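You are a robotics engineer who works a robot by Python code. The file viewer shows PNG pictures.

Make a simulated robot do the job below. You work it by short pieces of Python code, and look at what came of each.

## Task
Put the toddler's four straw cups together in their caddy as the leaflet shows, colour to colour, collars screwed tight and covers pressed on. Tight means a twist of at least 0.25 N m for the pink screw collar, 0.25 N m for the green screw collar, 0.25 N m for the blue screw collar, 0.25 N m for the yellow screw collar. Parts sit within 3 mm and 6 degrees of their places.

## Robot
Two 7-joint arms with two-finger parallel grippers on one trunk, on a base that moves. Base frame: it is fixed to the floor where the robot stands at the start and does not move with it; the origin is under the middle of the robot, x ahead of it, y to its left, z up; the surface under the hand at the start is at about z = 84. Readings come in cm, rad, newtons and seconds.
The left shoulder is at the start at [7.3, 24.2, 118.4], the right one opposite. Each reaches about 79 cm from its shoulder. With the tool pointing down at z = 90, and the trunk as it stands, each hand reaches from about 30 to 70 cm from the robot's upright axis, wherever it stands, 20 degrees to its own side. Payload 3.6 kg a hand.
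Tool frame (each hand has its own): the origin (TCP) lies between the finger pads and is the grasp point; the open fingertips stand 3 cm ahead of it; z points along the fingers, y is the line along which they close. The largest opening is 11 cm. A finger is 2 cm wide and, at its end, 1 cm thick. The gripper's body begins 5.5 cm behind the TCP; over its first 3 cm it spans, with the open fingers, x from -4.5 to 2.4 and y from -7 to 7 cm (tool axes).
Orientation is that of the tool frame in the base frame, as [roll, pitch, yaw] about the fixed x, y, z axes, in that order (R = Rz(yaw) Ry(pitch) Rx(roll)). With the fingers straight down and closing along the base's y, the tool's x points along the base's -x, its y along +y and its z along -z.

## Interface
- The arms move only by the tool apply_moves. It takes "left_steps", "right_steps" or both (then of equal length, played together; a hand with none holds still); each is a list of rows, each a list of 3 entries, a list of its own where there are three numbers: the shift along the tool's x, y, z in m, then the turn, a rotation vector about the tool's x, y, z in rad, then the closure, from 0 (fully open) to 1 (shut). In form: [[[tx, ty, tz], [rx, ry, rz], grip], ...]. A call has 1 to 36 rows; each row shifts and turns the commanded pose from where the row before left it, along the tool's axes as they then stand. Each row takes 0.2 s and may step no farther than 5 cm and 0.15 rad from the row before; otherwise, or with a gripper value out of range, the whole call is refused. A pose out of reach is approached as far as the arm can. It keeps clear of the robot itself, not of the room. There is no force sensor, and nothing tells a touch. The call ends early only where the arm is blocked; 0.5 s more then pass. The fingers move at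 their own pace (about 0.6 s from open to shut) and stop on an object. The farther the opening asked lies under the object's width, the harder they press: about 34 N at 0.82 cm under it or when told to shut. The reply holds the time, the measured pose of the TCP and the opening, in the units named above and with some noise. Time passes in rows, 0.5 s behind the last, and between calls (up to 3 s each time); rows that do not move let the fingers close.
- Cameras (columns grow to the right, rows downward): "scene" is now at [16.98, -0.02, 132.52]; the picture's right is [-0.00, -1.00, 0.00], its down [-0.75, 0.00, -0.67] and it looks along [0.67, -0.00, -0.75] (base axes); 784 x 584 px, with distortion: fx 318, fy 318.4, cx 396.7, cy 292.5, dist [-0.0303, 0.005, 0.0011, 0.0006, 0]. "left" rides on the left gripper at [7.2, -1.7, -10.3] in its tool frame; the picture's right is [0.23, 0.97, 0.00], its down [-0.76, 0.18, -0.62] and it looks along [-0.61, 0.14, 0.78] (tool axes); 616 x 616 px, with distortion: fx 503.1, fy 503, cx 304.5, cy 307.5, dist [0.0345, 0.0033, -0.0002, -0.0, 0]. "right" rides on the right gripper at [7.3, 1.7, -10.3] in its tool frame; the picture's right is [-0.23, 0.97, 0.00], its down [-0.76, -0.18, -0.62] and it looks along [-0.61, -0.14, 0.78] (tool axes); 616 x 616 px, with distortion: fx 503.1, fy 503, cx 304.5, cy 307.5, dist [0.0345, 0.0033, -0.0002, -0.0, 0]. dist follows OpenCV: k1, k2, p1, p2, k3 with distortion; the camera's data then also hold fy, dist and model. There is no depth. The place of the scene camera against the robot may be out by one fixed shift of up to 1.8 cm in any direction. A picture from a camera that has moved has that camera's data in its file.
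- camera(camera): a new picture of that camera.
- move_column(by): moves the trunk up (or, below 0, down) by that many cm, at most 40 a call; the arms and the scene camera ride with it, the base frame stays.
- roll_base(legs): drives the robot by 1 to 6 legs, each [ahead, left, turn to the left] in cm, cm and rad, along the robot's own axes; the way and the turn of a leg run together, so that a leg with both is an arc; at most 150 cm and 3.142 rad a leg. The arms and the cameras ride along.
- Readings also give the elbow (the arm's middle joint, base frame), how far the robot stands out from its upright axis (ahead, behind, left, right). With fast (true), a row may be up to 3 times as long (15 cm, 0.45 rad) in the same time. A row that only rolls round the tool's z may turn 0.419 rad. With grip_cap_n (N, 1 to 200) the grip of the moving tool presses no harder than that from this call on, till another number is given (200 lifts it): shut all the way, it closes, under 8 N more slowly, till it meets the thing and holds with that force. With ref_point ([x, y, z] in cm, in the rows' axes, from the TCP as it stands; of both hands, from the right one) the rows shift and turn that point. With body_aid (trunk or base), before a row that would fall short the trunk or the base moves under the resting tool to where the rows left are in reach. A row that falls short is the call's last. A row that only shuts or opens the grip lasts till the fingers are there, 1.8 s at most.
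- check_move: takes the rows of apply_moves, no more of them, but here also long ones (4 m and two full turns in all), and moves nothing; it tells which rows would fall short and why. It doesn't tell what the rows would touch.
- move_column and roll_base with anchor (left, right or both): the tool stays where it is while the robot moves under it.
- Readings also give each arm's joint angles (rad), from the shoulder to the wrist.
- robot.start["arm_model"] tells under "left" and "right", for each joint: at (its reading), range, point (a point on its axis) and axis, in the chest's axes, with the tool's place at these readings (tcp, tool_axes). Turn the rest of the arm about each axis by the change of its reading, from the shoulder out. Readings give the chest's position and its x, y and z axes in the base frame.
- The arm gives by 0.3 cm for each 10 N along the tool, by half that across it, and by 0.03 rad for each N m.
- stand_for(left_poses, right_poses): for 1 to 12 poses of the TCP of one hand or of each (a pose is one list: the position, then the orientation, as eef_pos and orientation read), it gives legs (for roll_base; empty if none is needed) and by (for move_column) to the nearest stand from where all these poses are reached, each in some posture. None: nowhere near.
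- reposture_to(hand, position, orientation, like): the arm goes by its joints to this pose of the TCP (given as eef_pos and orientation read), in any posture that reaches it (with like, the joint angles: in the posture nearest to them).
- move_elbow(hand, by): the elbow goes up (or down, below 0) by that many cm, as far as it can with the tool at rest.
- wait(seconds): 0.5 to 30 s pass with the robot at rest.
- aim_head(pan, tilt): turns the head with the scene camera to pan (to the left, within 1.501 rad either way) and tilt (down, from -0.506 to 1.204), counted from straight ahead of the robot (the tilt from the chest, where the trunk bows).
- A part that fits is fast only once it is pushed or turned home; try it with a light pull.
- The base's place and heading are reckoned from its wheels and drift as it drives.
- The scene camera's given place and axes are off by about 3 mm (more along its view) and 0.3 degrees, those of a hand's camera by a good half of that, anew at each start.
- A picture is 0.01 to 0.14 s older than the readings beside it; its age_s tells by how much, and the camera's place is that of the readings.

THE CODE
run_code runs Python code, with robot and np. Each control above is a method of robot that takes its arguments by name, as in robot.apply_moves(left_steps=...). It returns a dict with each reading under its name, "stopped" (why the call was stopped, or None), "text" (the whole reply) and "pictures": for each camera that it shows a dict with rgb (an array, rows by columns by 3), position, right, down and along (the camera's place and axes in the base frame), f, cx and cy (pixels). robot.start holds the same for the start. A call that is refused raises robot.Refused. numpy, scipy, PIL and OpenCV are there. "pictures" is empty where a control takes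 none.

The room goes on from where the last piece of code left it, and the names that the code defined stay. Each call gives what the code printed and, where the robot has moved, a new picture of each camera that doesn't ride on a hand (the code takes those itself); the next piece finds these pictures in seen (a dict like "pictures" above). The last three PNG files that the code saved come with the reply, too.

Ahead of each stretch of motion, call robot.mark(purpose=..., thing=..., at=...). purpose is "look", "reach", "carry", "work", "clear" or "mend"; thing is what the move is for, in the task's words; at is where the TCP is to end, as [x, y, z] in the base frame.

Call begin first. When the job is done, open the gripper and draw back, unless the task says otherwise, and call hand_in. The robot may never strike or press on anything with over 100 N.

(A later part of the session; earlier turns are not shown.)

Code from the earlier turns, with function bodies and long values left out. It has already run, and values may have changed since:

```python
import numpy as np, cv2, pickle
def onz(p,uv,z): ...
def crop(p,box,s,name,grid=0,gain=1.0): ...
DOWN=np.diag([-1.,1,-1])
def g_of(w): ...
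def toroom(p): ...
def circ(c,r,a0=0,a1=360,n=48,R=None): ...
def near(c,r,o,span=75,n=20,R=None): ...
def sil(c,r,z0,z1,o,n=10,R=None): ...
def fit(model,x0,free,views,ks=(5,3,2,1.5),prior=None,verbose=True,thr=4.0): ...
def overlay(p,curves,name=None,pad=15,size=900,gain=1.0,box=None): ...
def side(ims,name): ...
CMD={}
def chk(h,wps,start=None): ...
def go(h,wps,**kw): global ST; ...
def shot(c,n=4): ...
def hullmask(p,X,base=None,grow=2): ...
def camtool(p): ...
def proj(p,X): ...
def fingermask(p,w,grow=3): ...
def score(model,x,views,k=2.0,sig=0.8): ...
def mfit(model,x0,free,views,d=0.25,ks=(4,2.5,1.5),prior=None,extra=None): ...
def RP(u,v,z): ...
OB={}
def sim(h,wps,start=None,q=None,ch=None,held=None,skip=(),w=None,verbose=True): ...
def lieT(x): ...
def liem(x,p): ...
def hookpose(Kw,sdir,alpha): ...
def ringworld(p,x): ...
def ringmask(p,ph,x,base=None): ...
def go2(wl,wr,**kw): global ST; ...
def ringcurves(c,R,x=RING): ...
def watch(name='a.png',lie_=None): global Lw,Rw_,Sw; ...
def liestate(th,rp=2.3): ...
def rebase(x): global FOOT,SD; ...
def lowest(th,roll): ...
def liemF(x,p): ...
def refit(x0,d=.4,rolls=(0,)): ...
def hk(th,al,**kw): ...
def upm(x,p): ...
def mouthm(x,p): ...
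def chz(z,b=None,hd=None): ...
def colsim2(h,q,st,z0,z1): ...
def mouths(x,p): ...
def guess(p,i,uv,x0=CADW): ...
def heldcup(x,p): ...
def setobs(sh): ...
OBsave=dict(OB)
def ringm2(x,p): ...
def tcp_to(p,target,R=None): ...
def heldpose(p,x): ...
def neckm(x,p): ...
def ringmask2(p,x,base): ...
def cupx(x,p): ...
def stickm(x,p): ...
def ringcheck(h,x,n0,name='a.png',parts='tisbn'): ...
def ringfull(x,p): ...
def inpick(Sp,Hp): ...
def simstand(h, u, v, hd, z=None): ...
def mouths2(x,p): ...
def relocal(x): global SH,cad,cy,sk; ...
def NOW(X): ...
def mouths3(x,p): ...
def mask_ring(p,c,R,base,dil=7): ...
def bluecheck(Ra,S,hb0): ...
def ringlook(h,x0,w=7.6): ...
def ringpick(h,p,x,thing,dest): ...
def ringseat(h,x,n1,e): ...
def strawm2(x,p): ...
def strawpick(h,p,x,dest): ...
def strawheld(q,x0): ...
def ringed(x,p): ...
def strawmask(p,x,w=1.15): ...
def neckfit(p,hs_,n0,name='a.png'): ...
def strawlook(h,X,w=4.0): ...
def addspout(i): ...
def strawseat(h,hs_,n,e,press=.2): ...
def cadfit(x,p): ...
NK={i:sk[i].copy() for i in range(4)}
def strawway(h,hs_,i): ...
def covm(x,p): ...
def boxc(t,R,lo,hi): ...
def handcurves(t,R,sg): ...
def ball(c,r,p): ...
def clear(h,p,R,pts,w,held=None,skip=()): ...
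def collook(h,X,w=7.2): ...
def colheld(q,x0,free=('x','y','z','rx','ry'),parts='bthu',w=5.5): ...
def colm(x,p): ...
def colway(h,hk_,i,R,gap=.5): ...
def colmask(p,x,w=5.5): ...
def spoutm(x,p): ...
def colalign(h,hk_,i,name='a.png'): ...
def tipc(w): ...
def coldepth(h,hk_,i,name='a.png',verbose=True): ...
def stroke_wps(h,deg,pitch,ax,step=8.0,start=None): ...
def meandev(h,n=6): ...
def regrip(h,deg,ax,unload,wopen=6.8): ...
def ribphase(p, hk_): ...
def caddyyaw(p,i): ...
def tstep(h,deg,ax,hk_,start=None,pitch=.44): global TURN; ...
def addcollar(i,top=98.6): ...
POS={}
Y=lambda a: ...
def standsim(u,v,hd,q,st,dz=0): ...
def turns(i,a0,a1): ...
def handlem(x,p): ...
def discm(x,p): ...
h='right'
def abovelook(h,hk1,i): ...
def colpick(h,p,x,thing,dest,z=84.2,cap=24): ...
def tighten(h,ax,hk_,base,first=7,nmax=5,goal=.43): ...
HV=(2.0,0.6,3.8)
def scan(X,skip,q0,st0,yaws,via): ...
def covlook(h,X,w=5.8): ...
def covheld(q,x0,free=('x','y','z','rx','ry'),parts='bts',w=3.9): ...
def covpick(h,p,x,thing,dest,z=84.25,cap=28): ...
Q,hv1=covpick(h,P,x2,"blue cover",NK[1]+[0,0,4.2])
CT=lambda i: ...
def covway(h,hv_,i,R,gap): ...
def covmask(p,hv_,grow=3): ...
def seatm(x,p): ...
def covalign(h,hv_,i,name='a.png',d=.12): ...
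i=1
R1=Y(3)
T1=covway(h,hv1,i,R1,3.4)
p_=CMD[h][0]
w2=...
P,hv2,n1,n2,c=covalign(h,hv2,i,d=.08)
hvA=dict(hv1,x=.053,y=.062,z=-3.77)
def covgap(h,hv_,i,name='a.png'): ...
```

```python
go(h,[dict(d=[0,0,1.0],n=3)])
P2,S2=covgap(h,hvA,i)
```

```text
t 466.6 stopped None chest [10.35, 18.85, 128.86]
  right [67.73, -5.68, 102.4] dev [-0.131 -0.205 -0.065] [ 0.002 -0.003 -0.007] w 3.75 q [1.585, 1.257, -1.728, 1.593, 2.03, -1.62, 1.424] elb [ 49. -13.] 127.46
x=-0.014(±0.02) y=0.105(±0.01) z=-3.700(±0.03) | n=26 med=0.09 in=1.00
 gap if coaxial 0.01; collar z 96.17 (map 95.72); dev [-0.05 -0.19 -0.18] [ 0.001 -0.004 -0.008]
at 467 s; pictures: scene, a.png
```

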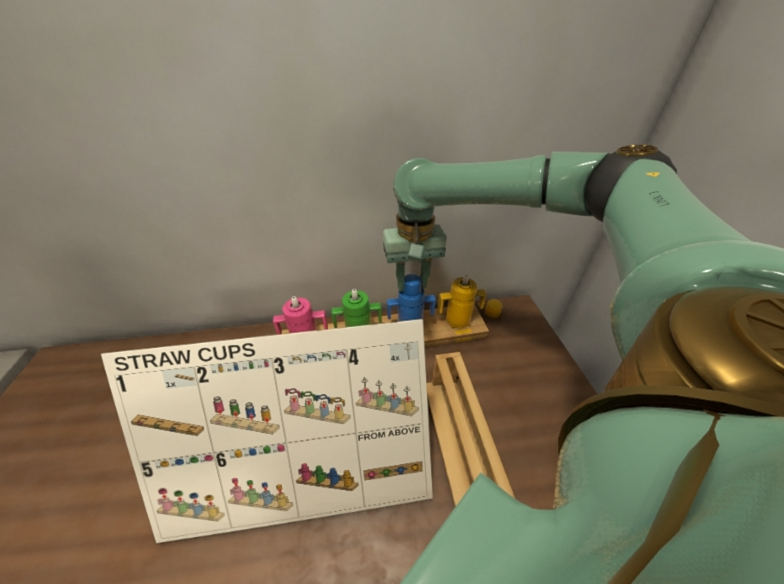

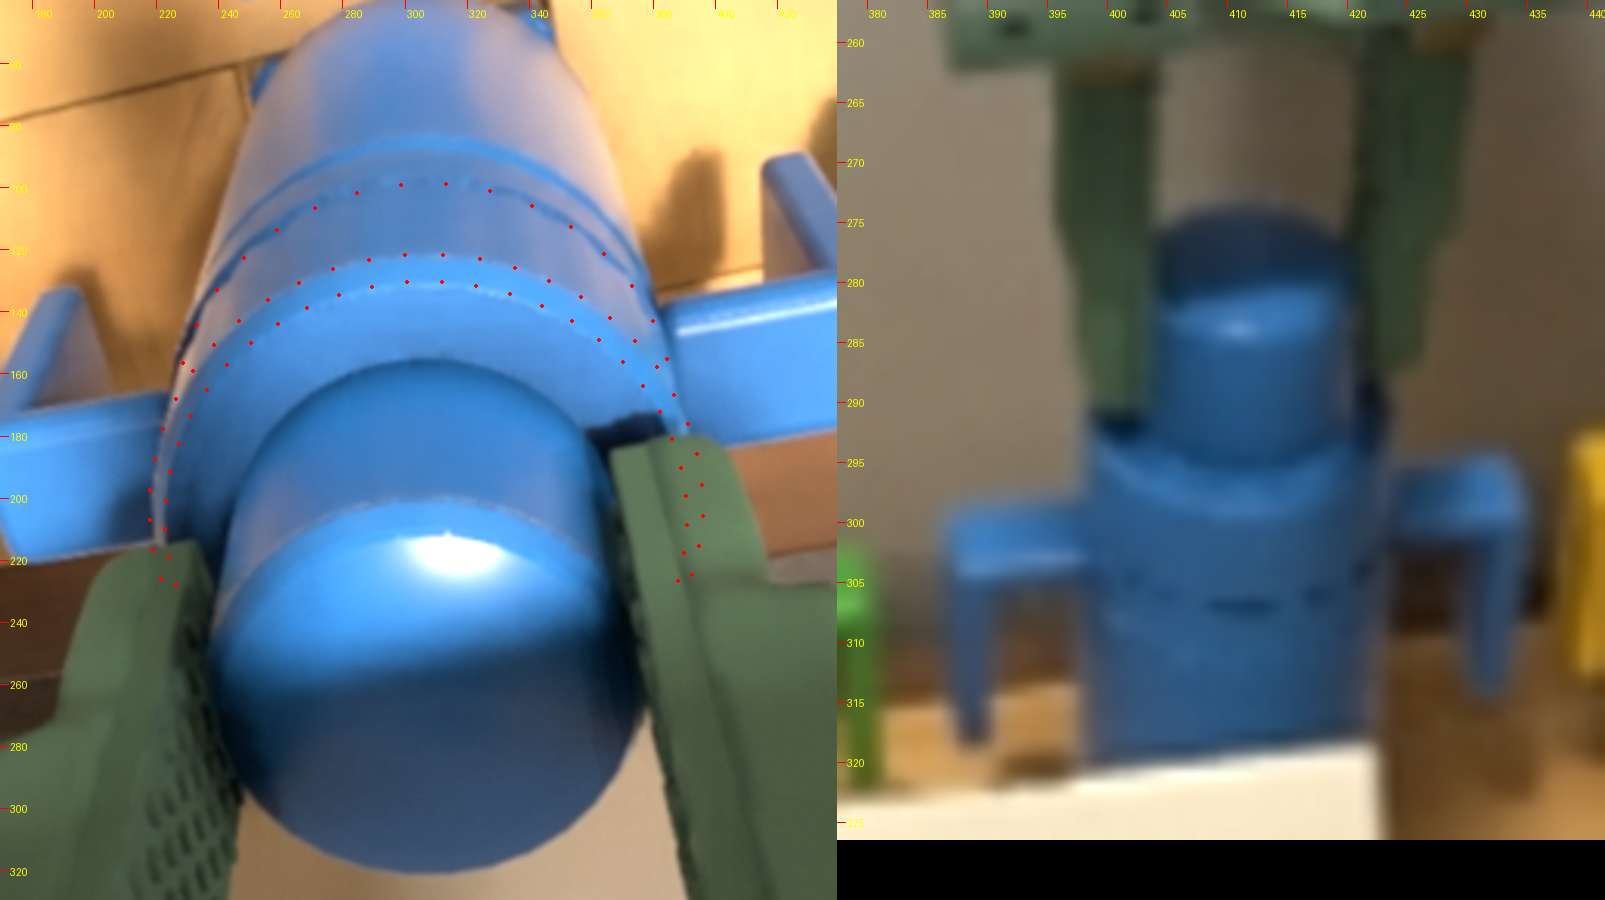

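```python
addcollar(1,101.2)
X=POS['ycov']
wc=[dict(d=[0,0,-.5],n=2),dict(d=[0,0,.15],g=g_of(5.6),g0=g_of(5.6),n=2),dict(d=[0,0,4.6],n=2)]
for ya in (-17,-20,-23):
    w1=[dict(p=RP(69,-9,106.5),R=Y(-12),g=g_of(5.2)),dict(p=RP(71.2,-14.8,102),R=Y(ya)),dict(p=X+[0,0,9])]
    _=sim(h,wc[2:]+w1+[dict(p=X+[0,0,3.75],g=g_of(5))],w=5.6)
r=chk(h,wc+w1+[dict(p=X+[0,0,3.7])])
```

```text
[67.5  8.9] 107.1 err 0.0 lim 0.73 q6min 1.66 q [ 1.68  1.27 -1.71  1.61  2.13 -1.78  1.49] elb [ 49. -13.] 129 col1:fing=0.6 spout1:fing=1.9 cup1:fing=2.8
[69. -9.] 106.5 err 0.0 lim 0.73 q6min 1.77 q [ 1.67  1.59 -1.71  1.48  2.13 -1.77  1.29] elb [ 43. -21.] 128 col1:fing=2.7 spout0:fing=3.0 spout1:fing=3.3
[ 71.2 -14.8] 102.0 err 0.0 lim 0.74 q6min 1.57 q [ 1.59  1.55 -1.79  1.22  2.13 -1.57  1.07] elb [ 44. -20.] 128 backwall:=3.3 spout0:fing=3.3 col0:fing=4.0
[ 71.5 -14.2] 93.2 err 0.0 lim 0.65 q6min 1.23 q [ 1.4   1.41 -1.92  1.07  2.18 -1.23  0.88] elb [ 46. -18.] 126 col0:body=2.7 ycover:fing=2.8 cup0:fing=2.9
[ 71.5 -14.2] 88.0 err 0.0 lim 0.58 q6min 1.08 q [ 1.25  1.29 -1.95  0.92  2.29 -1.08  0.73] elb [ 48. -15.] 123 ycover:fing=0.5 caddy:fing=0.6 cup0:body=1.6
[67.5  8.9] 107.1 err 0.0 lim 0.73 q6min 1.66 q [ 1.68  1.27 -1.71  1.61  2.13 -1.78  1.49] elb [ 49. -13.] 129 col1:fing=0.6 spout1:fing=1.9 cup1:fing=2.8
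[69. -9.] 106.5 err 0.0 lim 0.73 q6min 1.77 q [ 1.67  1.59 -1.71  1.48  2.13 -1.77  1.29] elb [ 43. -21.] 128 col1:fing=2.7 spout0:fing=3.0 spout1:fing=3.3
[ 71.2 -14.8] 102.0 err 0.0 lim 0.74 q6min 1.57 q [ 1.59  1.55 -1.79  1.22  2.13 -1.57  1.12] elb [ 44. -20.] 128 backwall:=3.3 spout0:fing=3.3 col0:fing=4.0
[ 71.5 -14.2] 93.2 err 0.0 lim 0.65 q6min 1.23 q [ 1.4   1.41 -1.92  1.07  2.18 -1.23  0.93] elb [ 46. -18.] 126 ycover:fing=2.8 col0:body=2.8 backwall:=3.0
[ 71.5 -14.2] 88.0 err 0.0 lim 0.58 q6min 1.08 q [ 1.25  1.29 -1.95  0.92  2.29 -1.08  0.79] elb [ 48. -15.] 123 ycover:fing=0.5 caddy:fing=0.5 cup0:body=1.9
[67.5  8.9] 107.1 err 0.0 lim 0.73 q6min 1.66 q [ 1.68  1.27 -1.71  1.61  2.13 -1.78  1.49] elb [ 49. -13.] 129 col1:fing=0.6 spout1:fing=1.9 cup1:fing=2.8
[69. -9.] 106.5 err 0.0 lim 0.73 q6min 1.77 q [ 1.67  1.59 -1.71  1.48  2.13 -1.77  1.29] elb [ 43. -21.] 128 col1:fing=2.7 spout0:fing=3.0 spout1:fing=3.3
[ 71.2 -14.8] 102.0 err 0.0 lim 0.74 q6min 1.57 q [ 1.59  1.55 -1.79  1.22  2.13 -1.57  1.17] elb [ 44. -20.] 128 backwall:=3.1 spout0:fing=3.3 col0:fing=4.0
[ 71.5 -14.2] 93.2 err 0.0 lim 0.65 q6min 1.23 q [ 1.4   1.41 -1.92  1.07  2.18 -1.23  0.98] elb [ 46. -18.] 126 ycover:fing=2.8 backwall:=2.9 col0:body=3.0
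[ 71.5 -14.2] 88.0 err 0.0 lim 0.58 q6min 1.08 q [ 1.25  1.29 -1.95  0.92  2.29 -1.08  0.84] elb [ 48. -15.] 123 ycover:fing=0.4 caddy:fing=0.5 col0:cam=2.0
18 rows: every row is in reach
at 467 s; pictures: scene
```

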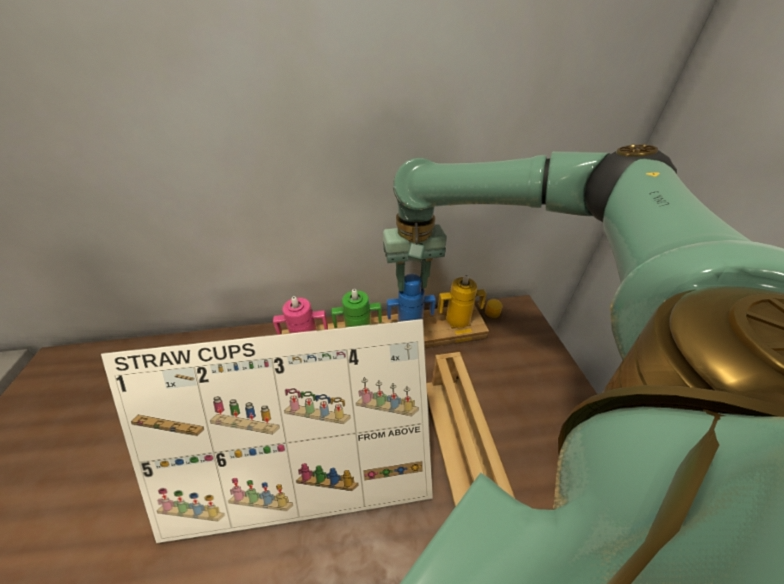

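```python
go(h,wc[:1])
robot.mark(purpose="clear",thing="blue cover",at=[float(v) for v in CMD[h][0]+[0,0,4.75]])
go(h,wc[1:])
robot.mark(purpose="reach",thing="yellow cover",at=[float(v) for v in X+[0,0,3.75]])
w1=[dict(p=RP(69,-9,106.5),R=Y(-12),g=g_of(5.2)),dict(p=RP(71.2,-14.8,102),R=Y(-20)),dict(p=X+[0,0,9],v=3)]
go(h,w1); P,x=covlook(h,X,5.2)
x2=fit(covm,dict(x,z=84.25),['x','y'],[P],ks=(4,2.5,1.5)); print(toroom([x2['x'],x2['y']]))
S=shot('scene'); crop(S,(260,230,560,400),5,'a.png',20,1.2)
```

```text
t 467.2 stopped None chest [10.33, 18.85, 128.87]
  right [67.88, -5.62, 102.16] dev [ 0.019 -0.145  0.195] [ 0.    -0.001 -0.007] w 3.75 q [1.578, 1.251, -1.728, 1.585, 2.026, -1.613, 1.419] elb [ 49. -13.] 127.47
t 468.7 stopped None chest [10.35, 18.85, 128.87]
  right [67.69, -5.62, 106.76] dev [-0.171 -0.145  0.045] [ 0.    -0.003 -0.007] w 5.66 q [1.669, 1.276, -1.693, 1.62, 2.119, -1.77, 1.491] elb [ 49. -14.] 128.65
t 471.2 stopped None chest [10.35, 18.85, 128.87]
  right [66.68, -29.01, 93.3] dev [-0.24  -0.165  0.1  ] [-0.002 -0.001 -0.006] w 5.17 q [1.314, 1.428, -1.799, 1.091, 2.145, -1.244, 0.955] elb [ 46. -18.] 125.85
x=67.087(±0.01) y=-28.758(±0.01) z=84.345(±0.03) | n=71 med=0.33 in=0.94
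in tool [-0.084  0.426  8.828]
x=67.114(±0.01) y=-28.783(±0.01) | n=71 med=0.40 in=0.93
[ 71.656 -14.075]
at 471 s; pictures: scene, b.png, a.png
```

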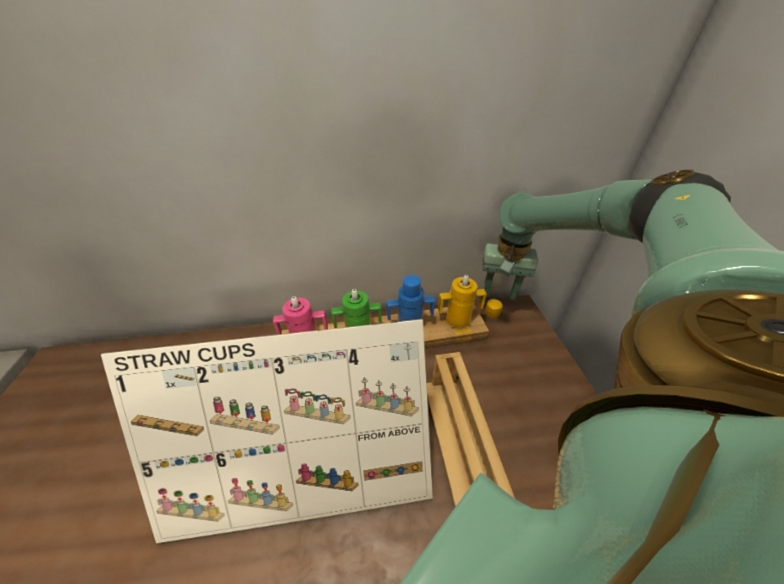

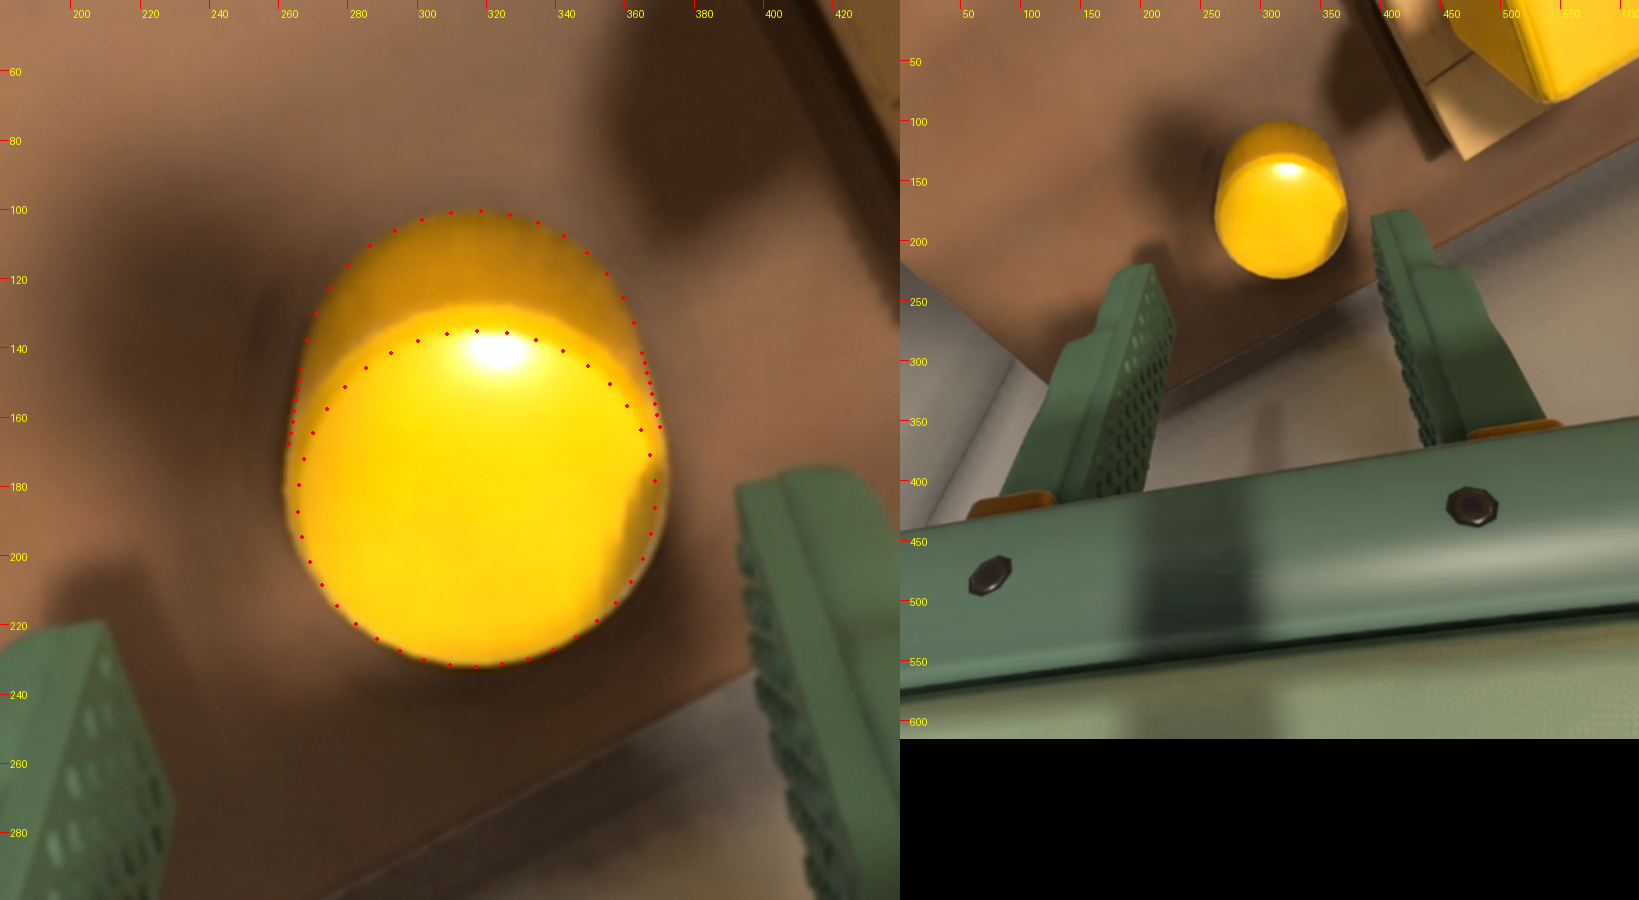

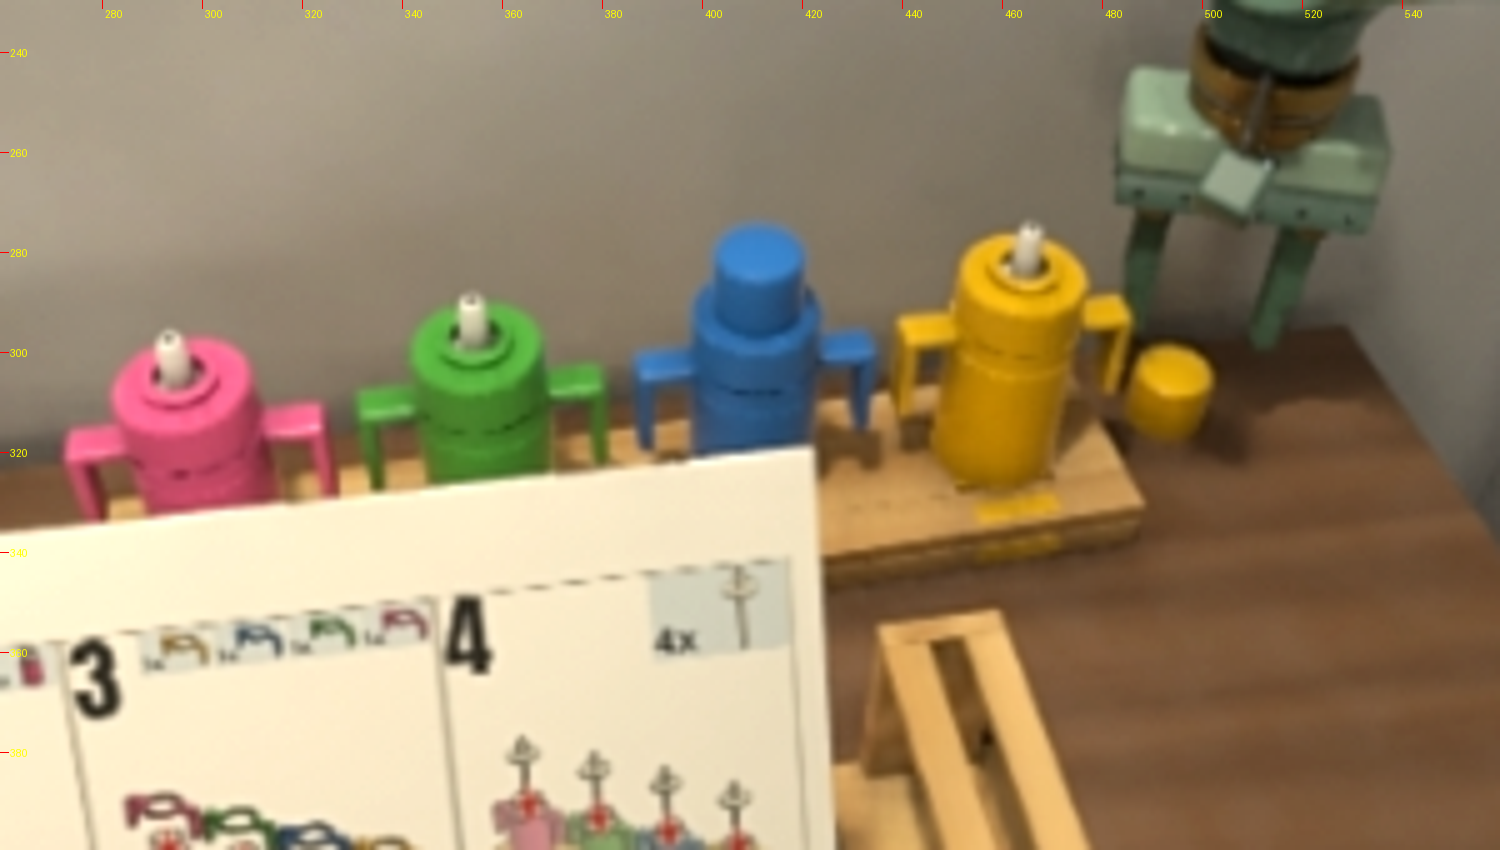

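```python
t,Rt=camtool(P); F=Rt@DOWN.T; c=np.array([x['x'],x['y'],84.3])
for nm,uv,z in (('caddy corner top',(470,131),86.9),('caddy edge top',(400,20),86.9),('caddy corner low',(440,131),84.6),('caddy edge low',(380,20),84.6),('handle corner',(541,84),95.2),('handle side',(610,50),95.3)):
    Xq=onz(P,uv,z); print(nm,np.round(F.T@(Xq-c),2),np.round(toroom(Xq),2))
# wall
for uv in ((230,322),(580,160)): print(toroom(onz(P,uv,84.25)))
```

```text
caddy corner top [-0.5   5.25  2.61] [72.98 -8.95]
caddy edge top [-4.2   3.36  2.63] [68.85 -9.43]
caddy corner low [0.18 4.71 0.31] [73.44 -9.71]
caddy edge low [-3.93  3.01  0.33] [69.   -9.87]
handle corner [-4.36  4.36 10.93] [69.02 -8.4 ]
handle side [-4.64  5.26 11.04] [69.07 -7.46]
[ 76.609 -22.4  ]
[77.707 -5.641]
at 471 s; pictures: none, as the robot has not moved
```

```python
Q,hv1=covpick(h,P,x,"yellow cover",NK[0]+[0,0,4.2],z=84.3)
OB.pop('ycover'); OBsave.pop('ycover');
```

```text
t 472.5 stopped None chest [10.34, 18.84, 128.87]
  right [67.14, -28.72, 88.19] dev [-0.079 -0.099  0.163] [-0.001 -0.001 -0.008] w 4.96 q [1.166, 1.299, -1.806, 0.915, 2.246, -1.117, 0.813] elb [ 47. -15.] 122.93
t 473.4 stopped None chest [10.35, 18.84, 128.87]
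  right [67.14, -28.73, 88.2] dev [-0.079 -0.109  0.173] [-0.     0.001 -0.008] w 3.8 q [1.164, 1.299, -1.805, 0.913, 2.246, -1.119, 0.813] elb [ 47. -15.] 122.93
t 474.2 stopped None chest [10.35, 18.84, 128.87]
  right [67.04, -28.78, 90.21] dev [-0.179 -0.159  0.183] [ 0.001 -0.005 -0.007] w 3.8 q [1.216, 1.349, -1.792, 0.984, 2.203, -1.169, 0.873] elb [ 47. -16.] 124.26
x=-0.021(±0.01) y=0.059(±0.01) z=-3.678(±0.02) rx=-0.340(±0.22) ry=-1.110(±0.21) | n=40 med=0.11 in=1.00
at 474 s; pictures: scene, a.png
```

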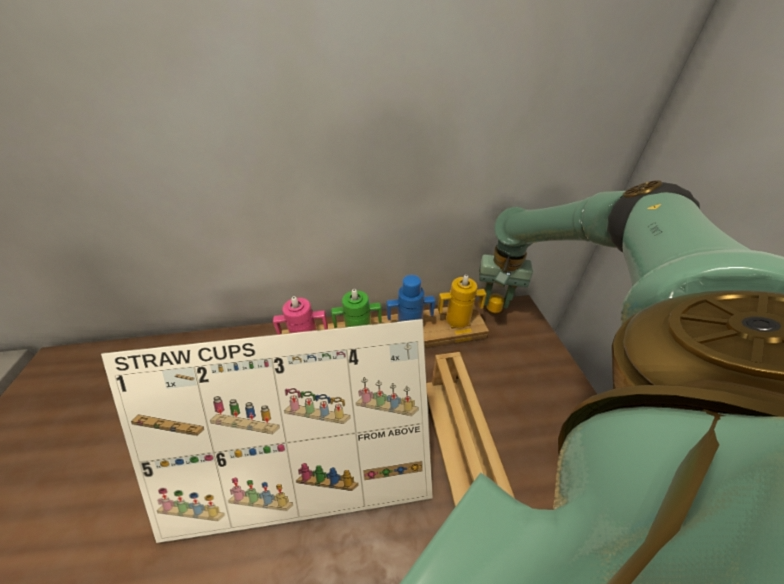

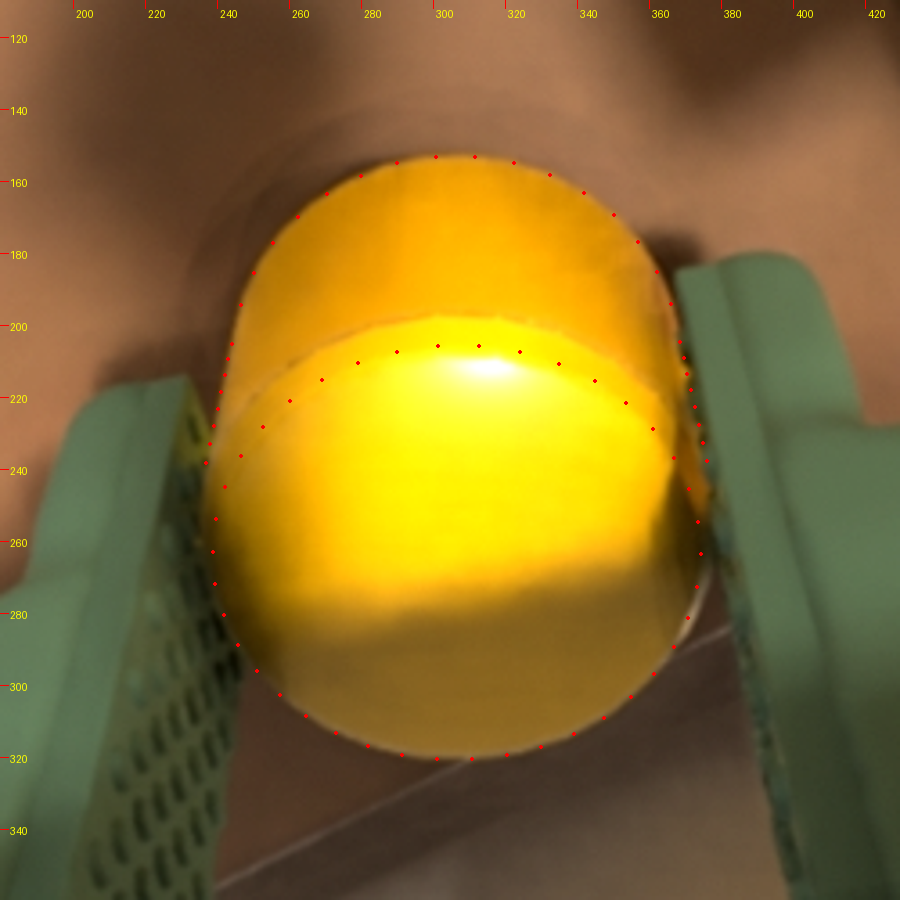

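```python
hv1,T=covheld(Q,dict(hv1,rx=0,ry=0),free=('x','y','z'))
i=0; R1=Y(0); T1=covway(h,hv1,i,R1,3.4); print(T1)
p_=CMD[h][0]
w2=[dict(p=np.array([p_[0]-.2,p_[1]-.4,101]),v=3.5),dict(p=RP(70,-10.5,105.8),R=Y(-10),v=3.2),dict(p=T1,R=R1,v=2.4)]
_=sim(h,w2,held=HV)
go(h,w2)
P,hv2,n1,n2,c=covalign(h,hv1,i)
```

```text
x=-0.014(±0.01) y=0.058(±0.01) z=-3.728(±0.02) | n=40 med=0.17 in=0.85
[ 65.892 -17.599 105.181]
[ 71.6 -14.3] 101.0 err 0.0 lim 0.68 q6min 1.21 q [ 1.46  1.52 -1.69  1.19  2.13 -1.54  1.1 ] elb [ 44. -20.] 128 caddy:held=2.4 cup0:body=2.5 backwall:=2.7
[ 70.  -10.5] 105.8 err 0.0 lim 0.74 q6min 1.58 q [ 1.55  1.57 -1.61  1.4   2.13 -1.74  1.18] elb [ 43. -21.] 128 backwall:=3.1 cup0:held=3.4 col0:held=3.4
[68.1 -3.4] 105.2 err 0.0 lim 0.74 q6min 1.72 q [ 1.54  1.52 -1.61  1.58  2.09 -1.72  1.23] elb [ 44. -20.] 128 spout0:held=0.8 col0:held=2.8 cup0:held=3.6
t 476.6 stopped None chest [10.36, 18.86, 128.87]
  right [65.8, -17.76, 105.31] dev [-0.092 -0.161  0.129] [ 0.003  0.002 -0.009] w 3.74 q [1.466, 1.524, -1.525, 1.576, 2.096, -1.731, 1.237] elb [ 44. -20.] 128.06
x=-0.005(±0.01) y=0.050(±0.01) z=-3.795(±0.02) | n=41 med=0.26 in=0.80
x=65.828(±0.00) y=-17.539(±0.00) | n=105 med=0.44 in=0.85
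x=65.800(±0.01) y=-17.525(±0.01) z=95.867(±0.04) | n=108 med=0.42 in=0.85
 z fixed: collar top - cover bottom [ 0.03   0.327 -3.381] tool [-0.034  0.321 -3.382]
 z free: collar top - cover bottom [ 0.003  0.341 -3.238] tool [-0.064  0.329 -3.239]
at 477 s; pictures: scene, a.png
```

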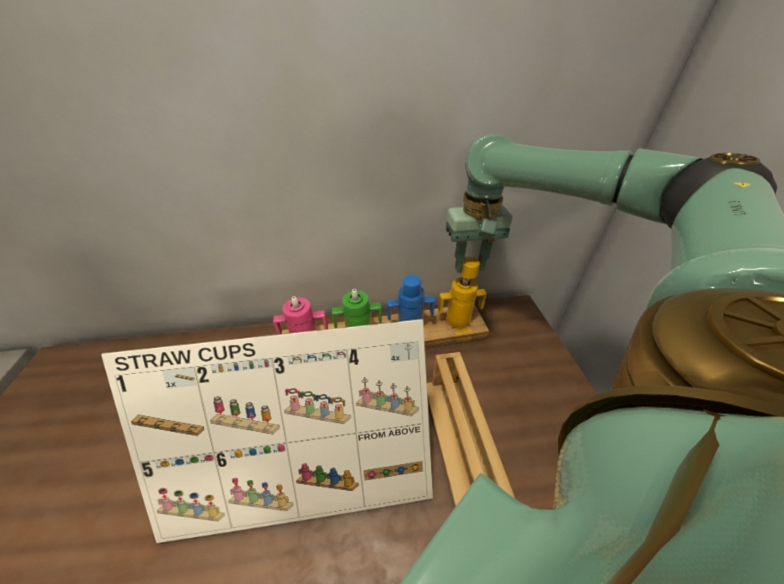

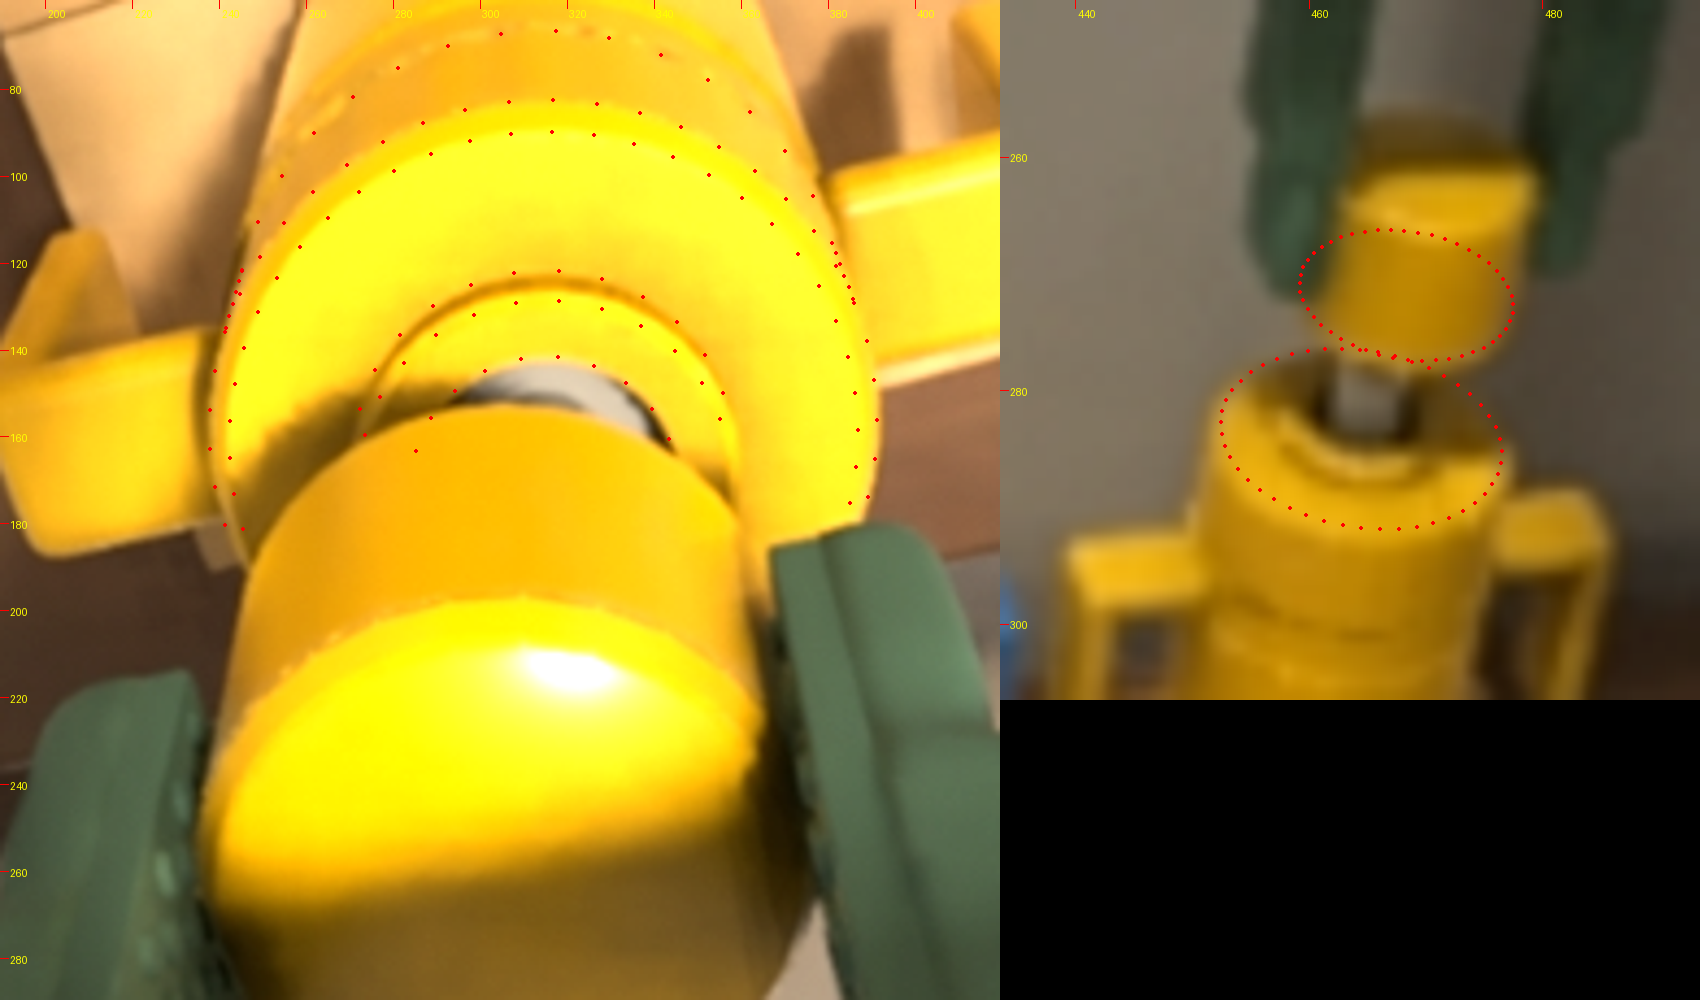

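```python
go(h,[dict(d=[.01,.33,-.7],n=1),dict(d=[0,0,-1.7],n=2)])
NK[0][:2]=[n1['x'],n1['y']]
P,hv2,n1,n2,c=covalign(h,hv2,i,d=.08); print(meandev(h,2))
```

```text
t 477.7 stopped None chest [10.33, 18.84, 128.87]
  right [65.75, -17.5, 102.96] dev [-0.152 -0.231  0.179] [-0.001 -0.006 -0.011] w 3.74 q [1.419, 1.511, -1.548, 1.58, 2.04, -1.63, 1.215] elb [ 44. -19.] 127.67
x=0.002(±0.01) y=0.046(±0.01) z=-3.805(±0.02) | n=41 med=0.30 in=0.78
x=65.788(±0.00) y=-17.453(±0.00) | n=70 med=0.31 in=0.93
x=65.783(±0.01) y=-17.450(±0.01) z=95.743(±0.06) | n=70 med=0.33 in=0.94
 z fixed: collar top - cover bottom [ 0.07  -0.028 -0.991] tool [ 0.068 -0.012 -0.991]
 z free: collar top - cover bottom [ 0.066 -0.025 -0.971] tool [ 0.063 -0.01  -0.971]
(array([-0.222, -0.196,  0.068]), array([-0.001, -0.007, -0.011]), array([0., 0., 0.]))
at 478 s; pictures: scene, a.png
```

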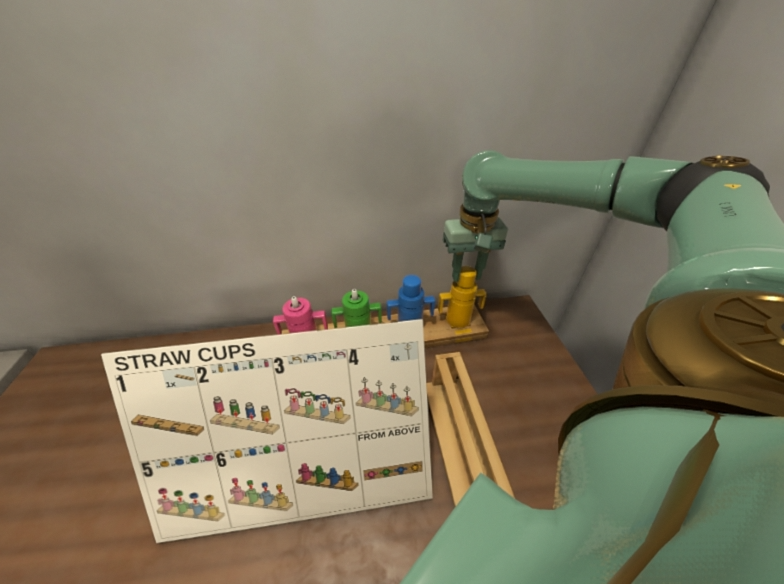

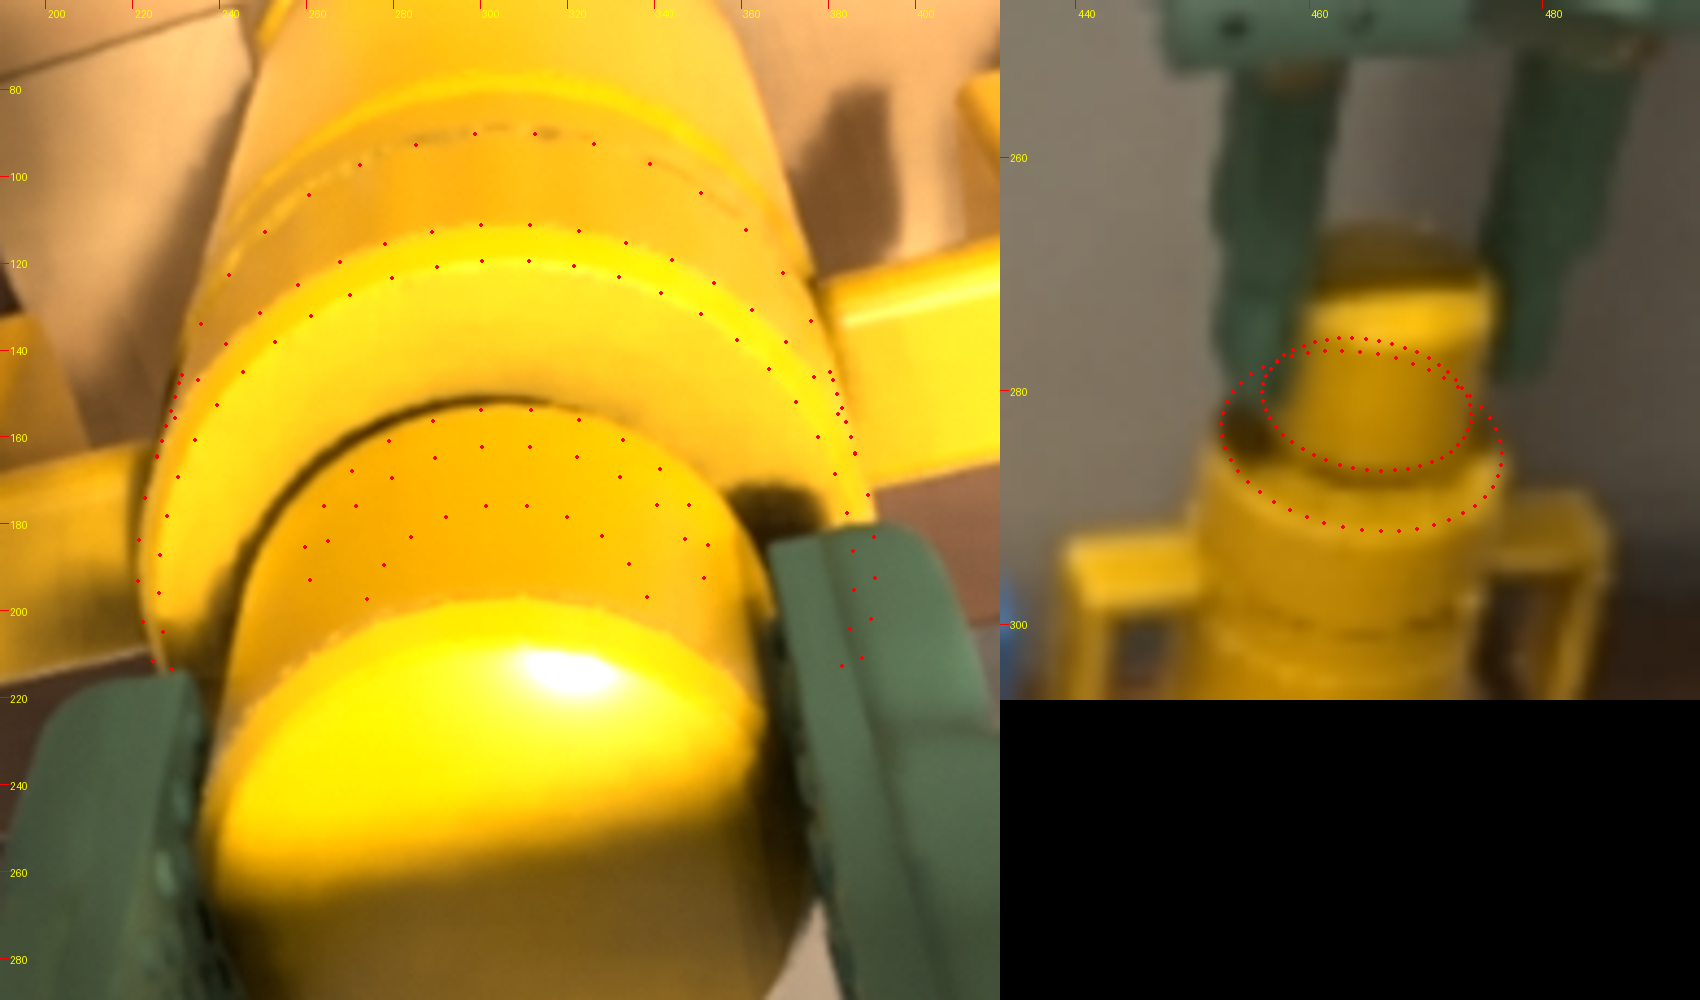

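```python
robot.mark(purpose="work",thing="yellow cover",at=[float(v) for v in CMD[h][0]-[0,0,.9]])
hvA=dict(hv1,x=-.008,y=.054,z=-3.77)
go(h,[dict(d=[.05,-.02,-.6],n=2),dict(d=[0,0,-.8],n=3)])
def covgap2(h,hv_,i,name):
    import io,contextlib
    f=io.StringIO()
    with contextlib.redirect_stdout(f): p,S_=covgap(h,hv_,i,name)
    s=f.getvalue(); print(s.strip()); return p,S_,float(s.split('gap if coaxial')[1].split(';')[0])
P1,S1,g1=covgap2(h,hvA,i,'b.png')
if g1<.12:
    dz=meandev(h,2)[0][2]; go(h,[dict(d=[0,0,float(np.clip(dz,.4,.8))+.35],n=3)])
    P2,S2,g2=covgap2(h,hvA,i,'a.png')
```

```text
t 479.1 stopped None chest [10.16, 18.95, 128.96]
  right [65.76, -17.4, 102.17] dev [-0.192 -0.111  0.789] [-0.    -0.005 -0.011] w 3.74 q [1.398, 1.499, -1.553, 1.56, 2.028, -1.6, 1.194] elb [ 45. -19.] 127.68
x=-0.066(±0.02) y=0.081(±0.01) z=-3.723(±0.03) | n=24 med=0.15 in=1.00
 gap if coaxial 0.07; collar z 95.99 (map 95.72); dev [-0.22 -0.17  0.78] [ 0.    -0.005 -0.009]
t 479.9 stopped None chest [10.25, 18.83, 128.82]
  right [65.77, -17.43, 102.58] dev [-0.182 -0.141  0.067] [-0.001 -0.003 -0.012] w 3.74 q [1.405, 1.503, -1.545, 1.566, 2.04, -1.627, 1.206] elb [ 45. -19.] 127.67
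x=-0.069(±0.02) y=0.080(±0.01) z=-3.720(±0.02) | n=23 med=0.12 in=1.00
 gap if coaxial 0.05; collar z 96.41 (map 95.72); dev [-0.09 -0.18  0.05] [-0.001 -0.002 -0.01 ]
at 480 s; pictures: scene, b.png, a.png
```

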